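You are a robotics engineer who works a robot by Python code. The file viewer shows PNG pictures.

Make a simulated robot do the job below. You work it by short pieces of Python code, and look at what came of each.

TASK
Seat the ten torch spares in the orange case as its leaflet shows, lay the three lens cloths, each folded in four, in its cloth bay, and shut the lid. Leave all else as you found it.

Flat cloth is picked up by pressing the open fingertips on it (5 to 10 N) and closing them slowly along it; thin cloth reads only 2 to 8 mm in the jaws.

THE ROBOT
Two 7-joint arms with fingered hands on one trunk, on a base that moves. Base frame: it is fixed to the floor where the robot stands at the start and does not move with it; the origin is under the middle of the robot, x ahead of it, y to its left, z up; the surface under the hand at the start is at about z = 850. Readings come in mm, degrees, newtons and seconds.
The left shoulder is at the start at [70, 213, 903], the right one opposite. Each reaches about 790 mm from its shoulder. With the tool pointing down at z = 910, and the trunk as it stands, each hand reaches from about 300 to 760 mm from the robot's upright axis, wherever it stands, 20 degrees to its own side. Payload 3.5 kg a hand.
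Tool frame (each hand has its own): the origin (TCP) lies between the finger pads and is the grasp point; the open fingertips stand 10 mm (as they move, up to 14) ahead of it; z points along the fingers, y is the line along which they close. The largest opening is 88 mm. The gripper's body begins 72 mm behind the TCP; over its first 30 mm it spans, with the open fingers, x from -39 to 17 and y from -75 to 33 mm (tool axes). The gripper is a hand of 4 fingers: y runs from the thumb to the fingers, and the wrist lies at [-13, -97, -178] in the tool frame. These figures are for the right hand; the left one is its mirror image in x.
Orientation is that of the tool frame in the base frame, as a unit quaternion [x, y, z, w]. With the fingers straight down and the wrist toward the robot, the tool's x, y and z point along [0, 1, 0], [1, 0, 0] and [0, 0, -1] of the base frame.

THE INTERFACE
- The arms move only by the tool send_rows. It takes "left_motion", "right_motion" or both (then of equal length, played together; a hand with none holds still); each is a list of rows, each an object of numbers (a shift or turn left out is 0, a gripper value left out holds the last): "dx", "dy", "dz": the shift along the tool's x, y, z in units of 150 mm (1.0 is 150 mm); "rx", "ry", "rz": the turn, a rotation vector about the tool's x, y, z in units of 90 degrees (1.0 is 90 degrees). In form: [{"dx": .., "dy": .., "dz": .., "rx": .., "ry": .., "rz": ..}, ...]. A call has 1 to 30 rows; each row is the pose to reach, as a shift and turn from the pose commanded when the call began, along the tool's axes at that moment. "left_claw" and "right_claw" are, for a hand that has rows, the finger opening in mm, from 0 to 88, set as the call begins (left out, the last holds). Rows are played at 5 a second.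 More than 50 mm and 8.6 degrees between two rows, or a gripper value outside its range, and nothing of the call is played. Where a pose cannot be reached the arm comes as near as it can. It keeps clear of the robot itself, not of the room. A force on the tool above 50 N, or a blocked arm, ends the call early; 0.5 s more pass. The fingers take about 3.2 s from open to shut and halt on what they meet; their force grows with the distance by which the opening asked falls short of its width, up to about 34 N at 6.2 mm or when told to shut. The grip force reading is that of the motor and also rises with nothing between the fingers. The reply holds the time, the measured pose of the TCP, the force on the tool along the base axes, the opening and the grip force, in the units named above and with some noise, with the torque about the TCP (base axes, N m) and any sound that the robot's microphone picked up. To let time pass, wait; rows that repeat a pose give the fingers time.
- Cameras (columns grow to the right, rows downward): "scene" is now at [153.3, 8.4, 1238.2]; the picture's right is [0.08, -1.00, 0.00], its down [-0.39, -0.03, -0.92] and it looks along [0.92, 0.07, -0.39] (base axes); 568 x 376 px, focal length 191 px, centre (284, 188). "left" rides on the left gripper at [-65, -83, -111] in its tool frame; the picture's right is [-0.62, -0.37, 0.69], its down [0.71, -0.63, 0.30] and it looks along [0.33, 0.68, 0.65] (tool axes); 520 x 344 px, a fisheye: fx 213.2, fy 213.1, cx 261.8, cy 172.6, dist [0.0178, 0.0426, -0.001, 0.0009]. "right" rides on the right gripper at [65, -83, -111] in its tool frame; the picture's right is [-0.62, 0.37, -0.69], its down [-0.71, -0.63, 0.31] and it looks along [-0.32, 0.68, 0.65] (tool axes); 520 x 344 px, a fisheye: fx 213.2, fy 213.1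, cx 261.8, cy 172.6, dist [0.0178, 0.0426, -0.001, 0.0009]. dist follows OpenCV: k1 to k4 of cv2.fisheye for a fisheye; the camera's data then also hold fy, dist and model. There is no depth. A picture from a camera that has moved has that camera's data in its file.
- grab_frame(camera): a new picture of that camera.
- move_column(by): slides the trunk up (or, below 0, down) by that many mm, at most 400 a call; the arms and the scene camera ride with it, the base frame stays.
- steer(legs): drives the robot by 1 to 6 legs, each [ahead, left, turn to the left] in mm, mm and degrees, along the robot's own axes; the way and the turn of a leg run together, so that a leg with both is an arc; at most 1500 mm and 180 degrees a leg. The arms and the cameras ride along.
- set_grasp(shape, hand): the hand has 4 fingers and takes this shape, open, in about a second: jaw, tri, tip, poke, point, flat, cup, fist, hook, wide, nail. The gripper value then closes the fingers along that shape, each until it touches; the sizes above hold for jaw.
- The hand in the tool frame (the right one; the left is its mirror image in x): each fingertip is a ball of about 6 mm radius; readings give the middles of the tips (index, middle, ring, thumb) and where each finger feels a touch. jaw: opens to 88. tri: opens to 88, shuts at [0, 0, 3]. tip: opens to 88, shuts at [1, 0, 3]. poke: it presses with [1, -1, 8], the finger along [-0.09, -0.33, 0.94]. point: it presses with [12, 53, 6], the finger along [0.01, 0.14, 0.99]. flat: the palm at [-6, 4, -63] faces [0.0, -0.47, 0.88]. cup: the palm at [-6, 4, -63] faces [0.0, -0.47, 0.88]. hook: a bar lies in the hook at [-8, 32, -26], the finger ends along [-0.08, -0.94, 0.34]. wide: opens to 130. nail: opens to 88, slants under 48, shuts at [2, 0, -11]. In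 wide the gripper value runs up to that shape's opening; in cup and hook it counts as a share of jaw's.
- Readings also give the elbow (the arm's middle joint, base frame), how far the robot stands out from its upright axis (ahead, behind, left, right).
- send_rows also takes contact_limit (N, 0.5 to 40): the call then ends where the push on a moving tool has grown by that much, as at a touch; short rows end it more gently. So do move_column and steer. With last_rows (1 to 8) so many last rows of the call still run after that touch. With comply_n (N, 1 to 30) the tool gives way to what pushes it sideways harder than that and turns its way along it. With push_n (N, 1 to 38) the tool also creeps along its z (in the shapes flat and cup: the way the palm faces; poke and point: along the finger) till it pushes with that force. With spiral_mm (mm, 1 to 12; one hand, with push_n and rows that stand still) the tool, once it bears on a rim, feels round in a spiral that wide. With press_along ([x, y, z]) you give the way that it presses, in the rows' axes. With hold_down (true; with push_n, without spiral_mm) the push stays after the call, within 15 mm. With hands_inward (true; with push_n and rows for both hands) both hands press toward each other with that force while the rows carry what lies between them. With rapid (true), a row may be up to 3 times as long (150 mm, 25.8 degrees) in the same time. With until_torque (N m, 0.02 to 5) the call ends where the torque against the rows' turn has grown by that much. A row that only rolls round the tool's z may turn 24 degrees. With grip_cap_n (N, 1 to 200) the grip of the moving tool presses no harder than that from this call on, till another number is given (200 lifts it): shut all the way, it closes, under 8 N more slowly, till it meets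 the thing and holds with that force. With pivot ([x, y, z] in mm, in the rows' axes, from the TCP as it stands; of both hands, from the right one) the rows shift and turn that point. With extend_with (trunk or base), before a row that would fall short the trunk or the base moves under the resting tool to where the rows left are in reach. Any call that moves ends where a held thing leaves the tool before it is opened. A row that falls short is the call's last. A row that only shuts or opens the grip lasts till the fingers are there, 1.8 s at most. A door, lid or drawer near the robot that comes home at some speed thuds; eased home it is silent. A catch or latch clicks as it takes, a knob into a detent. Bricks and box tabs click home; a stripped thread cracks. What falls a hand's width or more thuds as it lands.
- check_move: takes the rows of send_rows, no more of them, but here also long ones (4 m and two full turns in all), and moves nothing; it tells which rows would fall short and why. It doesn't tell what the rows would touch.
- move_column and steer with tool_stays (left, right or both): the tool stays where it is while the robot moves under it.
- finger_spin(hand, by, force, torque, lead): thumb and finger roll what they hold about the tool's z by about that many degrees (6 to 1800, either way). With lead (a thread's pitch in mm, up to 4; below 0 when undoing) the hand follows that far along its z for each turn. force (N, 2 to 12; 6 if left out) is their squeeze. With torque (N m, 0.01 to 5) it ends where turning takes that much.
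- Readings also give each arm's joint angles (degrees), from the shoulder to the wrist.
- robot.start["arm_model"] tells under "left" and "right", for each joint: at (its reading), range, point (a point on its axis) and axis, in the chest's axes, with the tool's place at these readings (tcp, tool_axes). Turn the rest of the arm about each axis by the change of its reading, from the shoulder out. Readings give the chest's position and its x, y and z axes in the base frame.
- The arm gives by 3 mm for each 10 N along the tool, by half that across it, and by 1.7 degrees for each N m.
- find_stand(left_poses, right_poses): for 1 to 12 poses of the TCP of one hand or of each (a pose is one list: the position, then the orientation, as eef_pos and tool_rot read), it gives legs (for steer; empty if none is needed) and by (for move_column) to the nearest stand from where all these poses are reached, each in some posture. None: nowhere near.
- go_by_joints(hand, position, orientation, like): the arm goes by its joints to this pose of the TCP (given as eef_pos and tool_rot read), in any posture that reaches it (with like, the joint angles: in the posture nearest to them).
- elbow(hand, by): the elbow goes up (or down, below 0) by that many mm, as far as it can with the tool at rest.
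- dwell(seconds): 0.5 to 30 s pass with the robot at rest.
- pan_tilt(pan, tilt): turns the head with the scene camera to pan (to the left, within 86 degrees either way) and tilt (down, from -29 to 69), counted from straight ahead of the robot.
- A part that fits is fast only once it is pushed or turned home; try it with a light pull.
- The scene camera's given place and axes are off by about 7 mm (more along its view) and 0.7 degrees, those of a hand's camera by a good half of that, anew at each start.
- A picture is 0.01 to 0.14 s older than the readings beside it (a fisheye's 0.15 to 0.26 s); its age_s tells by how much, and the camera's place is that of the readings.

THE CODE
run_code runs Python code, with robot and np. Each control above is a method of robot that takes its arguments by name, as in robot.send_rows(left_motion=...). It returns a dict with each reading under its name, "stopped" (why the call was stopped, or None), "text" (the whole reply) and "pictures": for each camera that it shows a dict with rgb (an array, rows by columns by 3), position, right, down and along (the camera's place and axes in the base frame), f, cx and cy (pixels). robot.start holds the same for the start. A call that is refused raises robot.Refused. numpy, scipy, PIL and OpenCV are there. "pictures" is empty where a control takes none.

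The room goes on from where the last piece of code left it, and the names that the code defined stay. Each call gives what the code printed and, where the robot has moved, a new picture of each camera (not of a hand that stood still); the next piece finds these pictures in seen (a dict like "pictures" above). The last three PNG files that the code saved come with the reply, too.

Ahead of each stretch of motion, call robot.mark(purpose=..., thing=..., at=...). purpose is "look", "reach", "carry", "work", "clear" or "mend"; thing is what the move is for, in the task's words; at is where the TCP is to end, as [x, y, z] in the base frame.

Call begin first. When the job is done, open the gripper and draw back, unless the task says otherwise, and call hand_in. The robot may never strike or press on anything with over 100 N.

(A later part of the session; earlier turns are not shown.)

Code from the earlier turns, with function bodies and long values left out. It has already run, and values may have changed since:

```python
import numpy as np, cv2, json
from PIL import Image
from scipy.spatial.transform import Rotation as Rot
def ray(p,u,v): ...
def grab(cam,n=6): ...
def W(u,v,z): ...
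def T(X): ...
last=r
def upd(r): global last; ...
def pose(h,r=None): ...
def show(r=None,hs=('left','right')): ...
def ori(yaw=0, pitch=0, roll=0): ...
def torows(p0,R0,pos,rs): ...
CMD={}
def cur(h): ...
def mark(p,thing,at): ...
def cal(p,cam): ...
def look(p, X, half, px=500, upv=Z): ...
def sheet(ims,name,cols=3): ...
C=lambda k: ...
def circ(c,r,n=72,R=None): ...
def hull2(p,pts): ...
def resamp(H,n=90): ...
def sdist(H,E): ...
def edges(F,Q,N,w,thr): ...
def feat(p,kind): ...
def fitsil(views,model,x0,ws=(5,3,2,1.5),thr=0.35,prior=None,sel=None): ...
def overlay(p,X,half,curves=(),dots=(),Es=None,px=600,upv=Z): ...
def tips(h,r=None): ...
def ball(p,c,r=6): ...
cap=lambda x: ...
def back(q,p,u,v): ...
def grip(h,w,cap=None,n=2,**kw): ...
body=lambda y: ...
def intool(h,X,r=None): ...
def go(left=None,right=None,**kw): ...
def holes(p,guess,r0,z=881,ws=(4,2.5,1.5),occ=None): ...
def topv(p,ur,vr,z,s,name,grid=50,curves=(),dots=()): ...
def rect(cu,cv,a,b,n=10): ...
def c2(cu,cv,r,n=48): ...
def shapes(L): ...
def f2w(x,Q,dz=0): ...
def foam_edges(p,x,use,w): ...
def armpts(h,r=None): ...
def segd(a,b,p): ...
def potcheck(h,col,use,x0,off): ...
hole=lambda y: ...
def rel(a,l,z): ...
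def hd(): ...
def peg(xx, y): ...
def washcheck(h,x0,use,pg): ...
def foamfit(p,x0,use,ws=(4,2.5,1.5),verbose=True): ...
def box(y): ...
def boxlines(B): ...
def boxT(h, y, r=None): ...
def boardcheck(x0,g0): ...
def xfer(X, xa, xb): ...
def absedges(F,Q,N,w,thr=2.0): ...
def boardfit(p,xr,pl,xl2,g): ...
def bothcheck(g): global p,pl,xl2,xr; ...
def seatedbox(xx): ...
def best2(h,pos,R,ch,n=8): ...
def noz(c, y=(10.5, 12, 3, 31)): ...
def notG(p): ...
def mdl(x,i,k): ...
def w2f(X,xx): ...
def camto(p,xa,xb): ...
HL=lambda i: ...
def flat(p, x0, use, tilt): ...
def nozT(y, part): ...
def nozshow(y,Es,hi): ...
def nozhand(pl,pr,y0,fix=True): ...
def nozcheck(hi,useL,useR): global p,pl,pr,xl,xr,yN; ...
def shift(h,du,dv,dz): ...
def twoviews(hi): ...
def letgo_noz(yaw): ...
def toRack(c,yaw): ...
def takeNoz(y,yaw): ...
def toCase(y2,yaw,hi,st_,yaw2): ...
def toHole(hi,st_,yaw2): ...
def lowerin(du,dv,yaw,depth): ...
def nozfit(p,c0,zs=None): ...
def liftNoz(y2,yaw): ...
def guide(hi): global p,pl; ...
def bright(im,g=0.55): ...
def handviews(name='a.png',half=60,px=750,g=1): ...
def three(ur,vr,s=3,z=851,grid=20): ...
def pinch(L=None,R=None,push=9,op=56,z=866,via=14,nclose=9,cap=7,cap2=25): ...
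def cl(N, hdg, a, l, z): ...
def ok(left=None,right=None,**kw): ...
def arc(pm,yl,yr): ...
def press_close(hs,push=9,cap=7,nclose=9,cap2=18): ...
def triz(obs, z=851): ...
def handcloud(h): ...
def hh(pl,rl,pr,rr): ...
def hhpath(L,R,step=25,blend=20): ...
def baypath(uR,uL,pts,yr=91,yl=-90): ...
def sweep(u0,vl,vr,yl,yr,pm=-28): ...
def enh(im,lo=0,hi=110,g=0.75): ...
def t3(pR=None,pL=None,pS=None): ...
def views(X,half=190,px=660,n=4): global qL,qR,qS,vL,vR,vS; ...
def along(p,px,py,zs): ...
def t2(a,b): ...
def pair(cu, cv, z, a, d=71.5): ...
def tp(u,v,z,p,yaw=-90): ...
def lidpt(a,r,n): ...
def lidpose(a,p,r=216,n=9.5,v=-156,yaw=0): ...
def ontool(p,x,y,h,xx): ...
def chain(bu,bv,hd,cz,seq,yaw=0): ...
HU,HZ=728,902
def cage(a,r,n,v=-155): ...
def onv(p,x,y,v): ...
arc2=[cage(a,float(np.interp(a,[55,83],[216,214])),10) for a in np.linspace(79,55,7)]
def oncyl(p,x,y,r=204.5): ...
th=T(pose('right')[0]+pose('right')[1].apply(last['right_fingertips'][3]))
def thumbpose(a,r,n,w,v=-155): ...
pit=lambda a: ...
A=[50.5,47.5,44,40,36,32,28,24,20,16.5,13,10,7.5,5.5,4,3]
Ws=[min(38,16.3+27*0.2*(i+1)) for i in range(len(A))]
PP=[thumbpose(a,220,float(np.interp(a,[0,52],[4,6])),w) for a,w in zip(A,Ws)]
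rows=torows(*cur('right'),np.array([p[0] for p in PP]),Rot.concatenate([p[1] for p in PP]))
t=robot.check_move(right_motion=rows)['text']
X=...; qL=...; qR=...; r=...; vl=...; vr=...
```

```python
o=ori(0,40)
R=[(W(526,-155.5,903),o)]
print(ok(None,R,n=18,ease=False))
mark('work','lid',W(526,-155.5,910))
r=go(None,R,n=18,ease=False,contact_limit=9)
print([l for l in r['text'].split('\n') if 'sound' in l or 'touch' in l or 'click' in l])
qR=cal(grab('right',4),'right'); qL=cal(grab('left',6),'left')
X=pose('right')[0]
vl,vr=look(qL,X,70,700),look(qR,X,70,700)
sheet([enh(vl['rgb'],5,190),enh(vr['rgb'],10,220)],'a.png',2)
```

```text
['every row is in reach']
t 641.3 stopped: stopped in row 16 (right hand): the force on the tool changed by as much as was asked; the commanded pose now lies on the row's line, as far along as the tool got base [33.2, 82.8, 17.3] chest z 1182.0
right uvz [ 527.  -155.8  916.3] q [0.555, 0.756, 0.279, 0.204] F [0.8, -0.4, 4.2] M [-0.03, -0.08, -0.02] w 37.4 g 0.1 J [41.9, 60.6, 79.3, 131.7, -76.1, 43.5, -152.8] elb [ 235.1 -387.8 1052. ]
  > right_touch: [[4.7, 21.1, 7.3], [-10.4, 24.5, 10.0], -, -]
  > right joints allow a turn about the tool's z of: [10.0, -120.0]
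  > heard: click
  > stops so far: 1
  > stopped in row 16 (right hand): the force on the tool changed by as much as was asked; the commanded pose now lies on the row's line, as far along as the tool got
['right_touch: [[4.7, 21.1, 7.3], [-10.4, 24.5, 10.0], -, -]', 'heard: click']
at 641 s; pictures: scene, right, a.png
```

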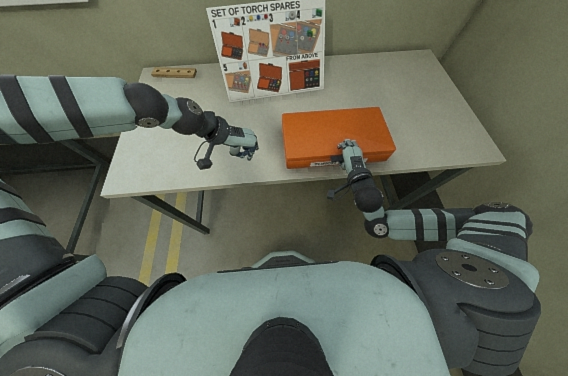

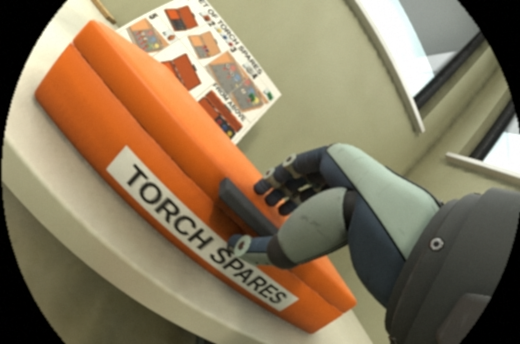

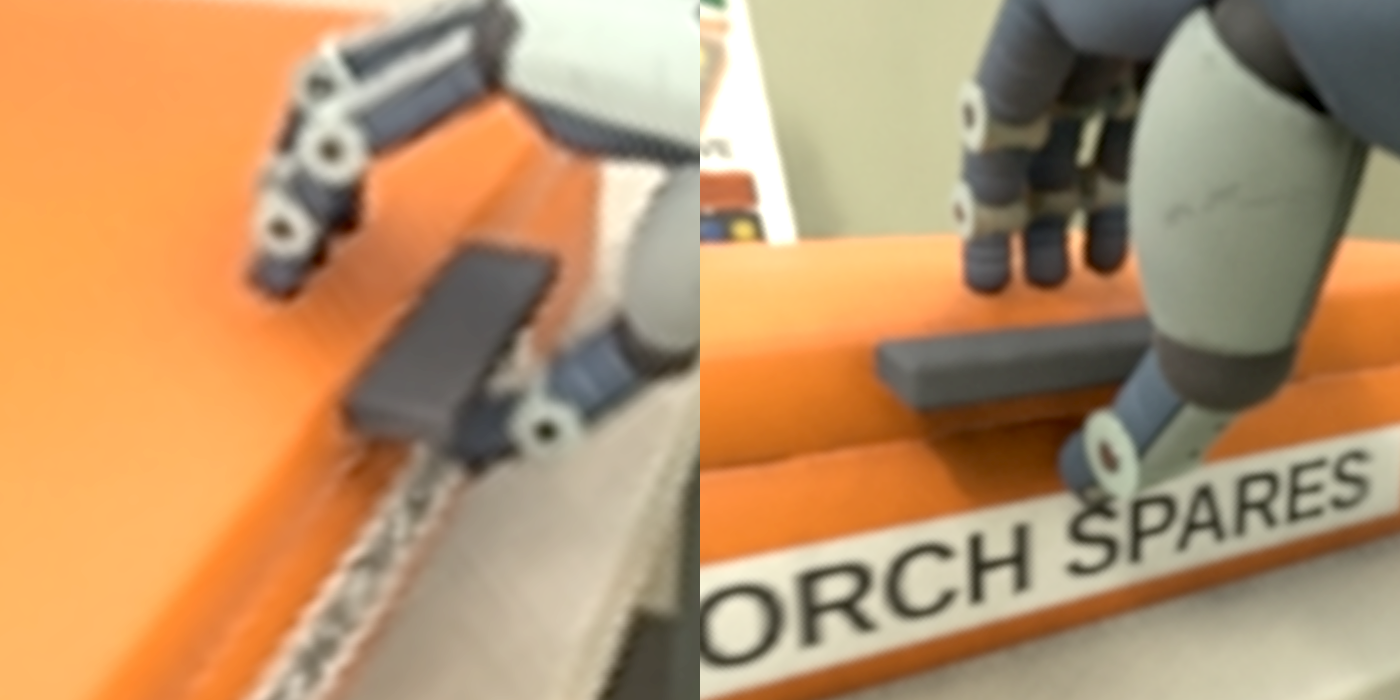

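```python
R=[(W(523,-156,920),ori(0,40)),(W(503,-160,926),ori(0,38)),(W(475,-195,985),ori(8,24))]
t=ok(None,R,step=16,blend=10); print(t)
if t==['every row is in reach']:
    mark('clear','lid',R[-1][0])
    r=go(None,R,step=16,blend=10,right_claw=80,grip_cap_n=200)
    print([l for l in r['text'].split('\n') if 'heard' in l or 'touch' in l])
    r=upd(robot.set_grasp(shape='jaw',hand='left')); CMD.clear(); show(r,('left','right'))
    qS=cal(grab('scene',10),'scene'); qR=cal(grab('right',6),'right'); qL=cal(grab('left',8),'left')
    X=W(600,-160,895)
    sheet([enh(look(qL,X,220,900)['rgb'],5,220),enh(look(qR,X,220,900)['rgb'],10,240)],'a.png',2)
    Image.fromarray(enh(look(qS,W(780,0,880),620,1400)['rgb'],0,200)).save('b.png')
```

```text
['right hand would fall short: row 5, 6, 7, 8, 9 (row 5: joint 4 at its end (1 is at the shoulder); short by 7.0 mm and 1.0 degrees; the last pose is in reach with the trunk moved by 50.0 mm; with extend_with the robot looks for a place from which the rows are in reach)']
at 641 s; pictures: scene
```

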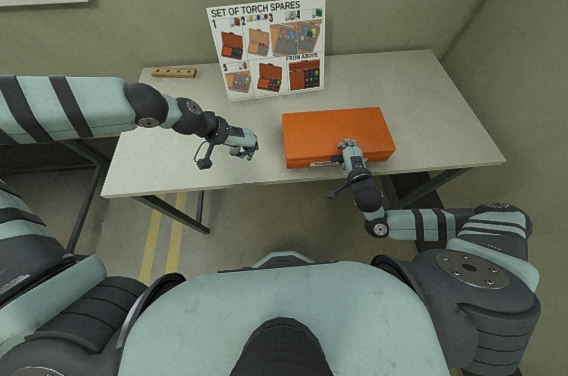

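```python
R=[(W(524,-156,919),ori(0,40)),(W(515,-159,925),ori(0,35)),(W(503,-180,960),ori(3,18)),(W(490,-235,1030),ori(10,-2))]
t=ok(None,R,step=14,blend=10); print(t)
if t==['every row is in reach']:
    mark('clear','lid',R[-1][0])
    r=go(None,R,step=14,blend=10,right_claw=80,grip_cap_n=200)
    print([l for l in r['text'].split('\n') if 'heard' in l or 'touch' in l])
    r=upd(robot.set_grasp(shape='jaw',hand='left')); CMD.clear(); show(r,('left','right'))
    qS=cal(grab('scene',10),'scene'); qR=cal(grab('right',6),'right'); qL=cal(grab('left',8),'left')
    X=W(600,-160,895)
    sheet([enh(look(qL,X,220,900)['rgb'],5,220),enh(look(qR,X,220,900)['rgb'],10,240)],'a.png',2)
    Image.fromarray(enh(look(qS,W(780,0,880),620,1400)['rgb'],0,200)).save('b.png')
```

```text
['every row is in reach']
t 646.5 stopped: None base [33.2, 82.8, 17.3] chest z 1182.0
right uvz [ 490.5 -234.5 1027.8] q [0.516, 0.857, -0.019, -0.012] F [0.4, 0.0, 0.1] M [0.0, 0.05, 0.01] w 80.6 g 0.1 J [103.7, 76.9, 98.0, 127.3, 78.8, 7.0, -49.9] elb [ 216.8 -426.  1208.9]
  > right joints allow a turn about the tool's z of: [220.0, -90.0]
  > stops so far: 1
[]
t 647.4 stopped: None base [33.2, 82.8, 17.3] chest z 1182.0
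left uvz [489.8 133.8 985. ] q [0.96, 0.281, 0.0, -0.001] F [0.1, -0.3, -0.3] M [0.0, 0.02, 0.0] w 81.8 g 0.1 J [126.3, 37.5, 48.1, 118.5, 23.1, -13.1, -80.1] elb [ 339.7  442.8 1313.1]
right uvz [ 490.7 -234.2 1028. ] q [0.516, 0.857, -0.019, -0.011] F [0.4, 0.3, -0.1] M [-0.03, 0.04, -0.01] w 80.6 g 0.1 J [103.8, 76.8, 98.0, 127.3, 78.8, 7.0, -49.8] elb [ 216.8 -426.  1208.9]
  > stops so far: 1
at 658 s; pictures: scene, right, left, a.png, b.png
```

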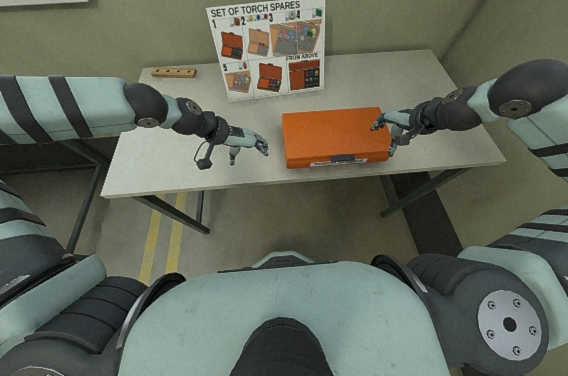

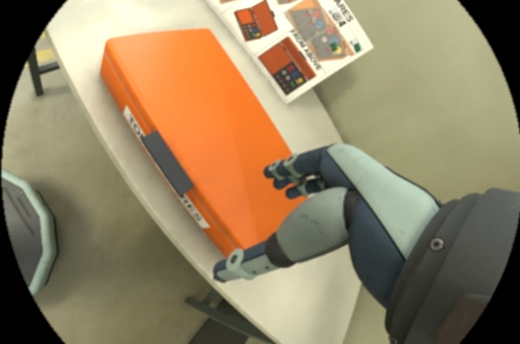

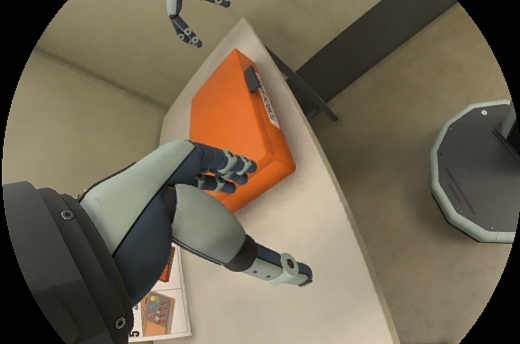

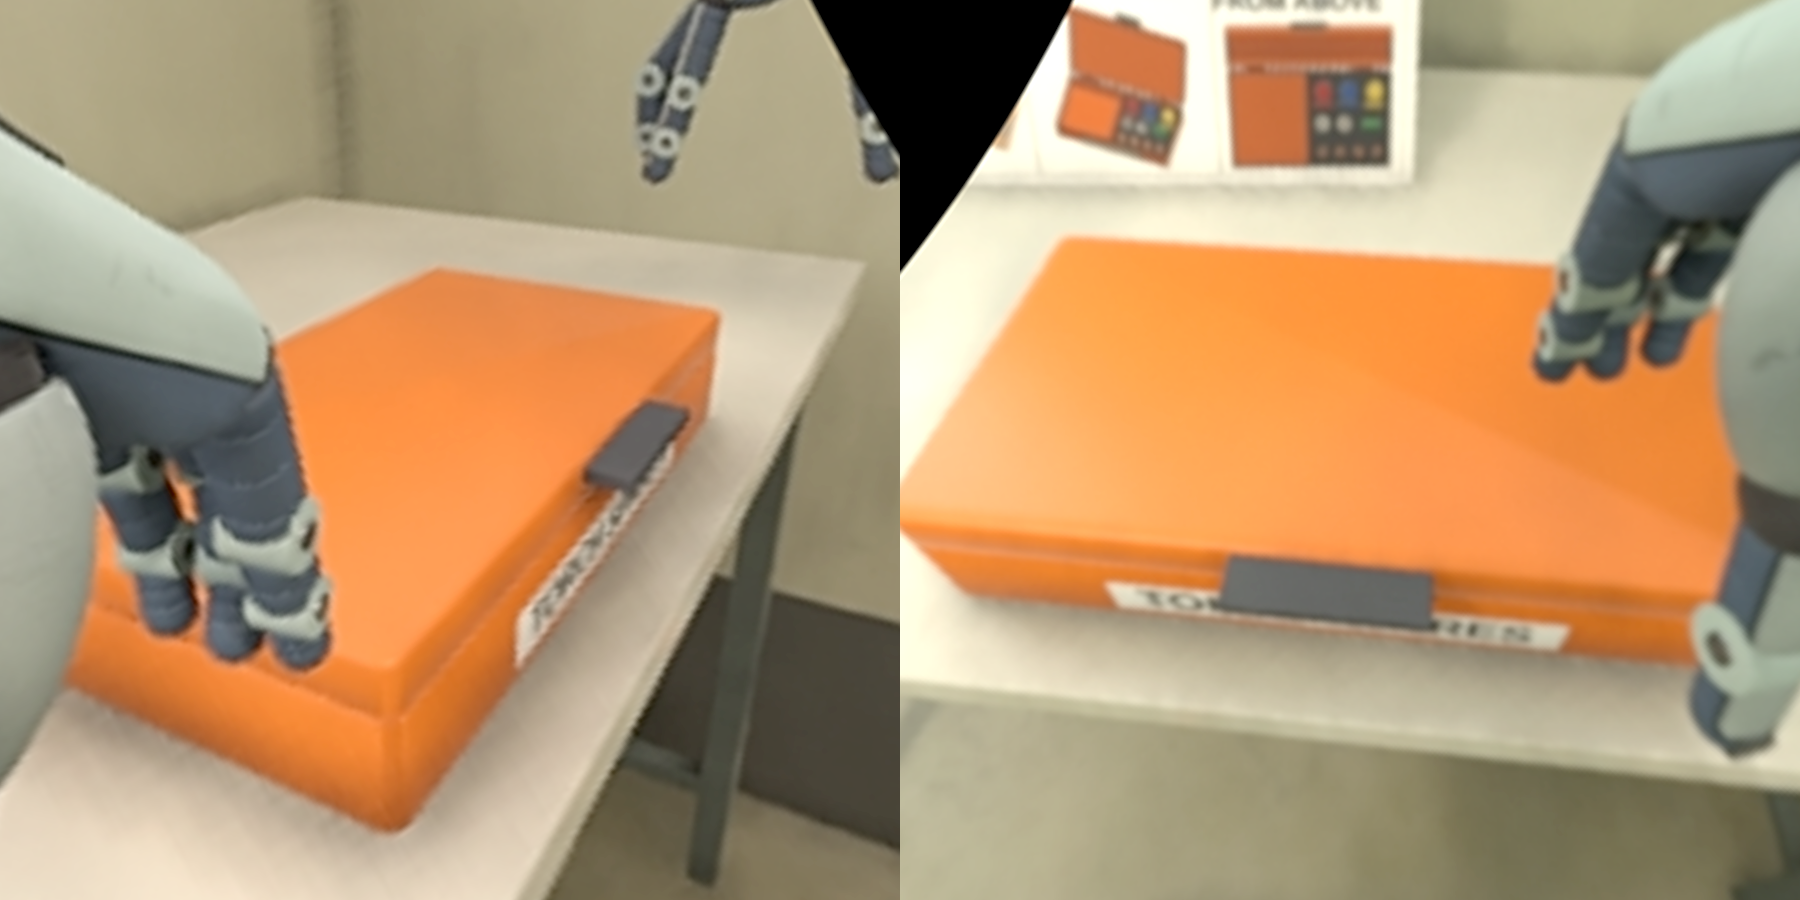

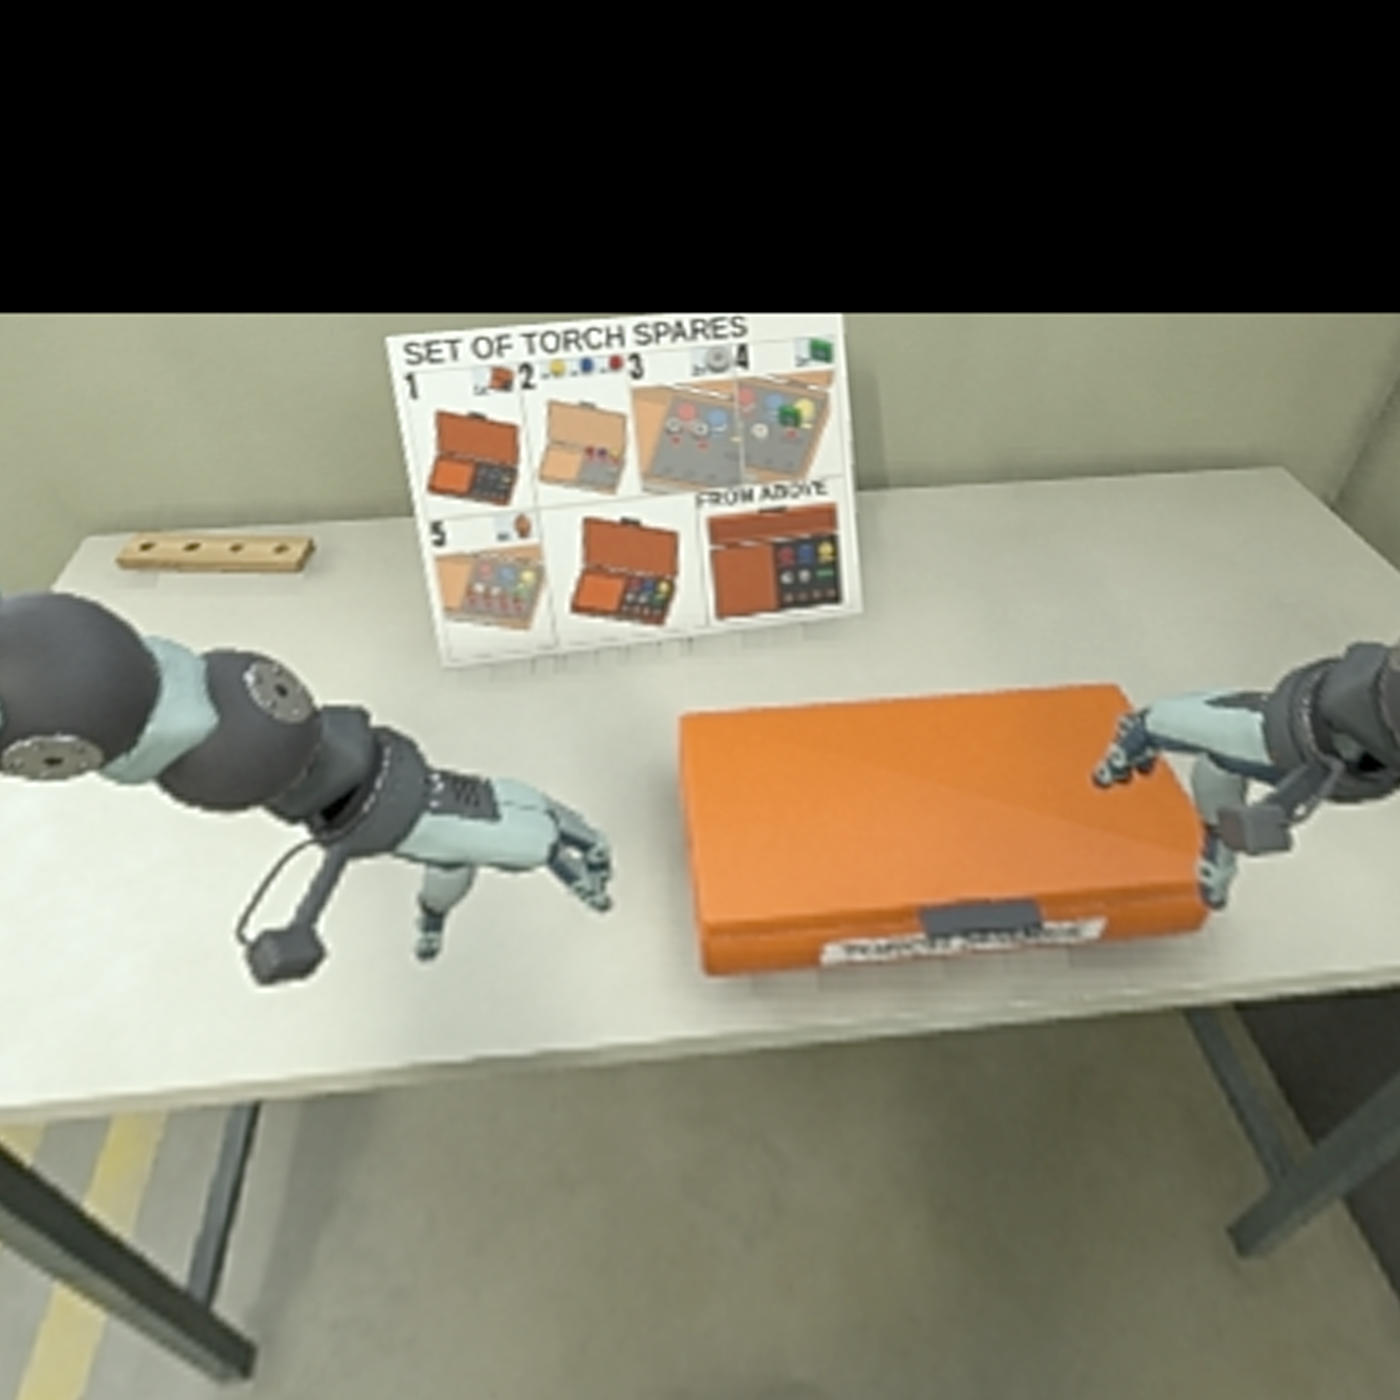

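Request:
hand_in()

```text
Handed in.
```

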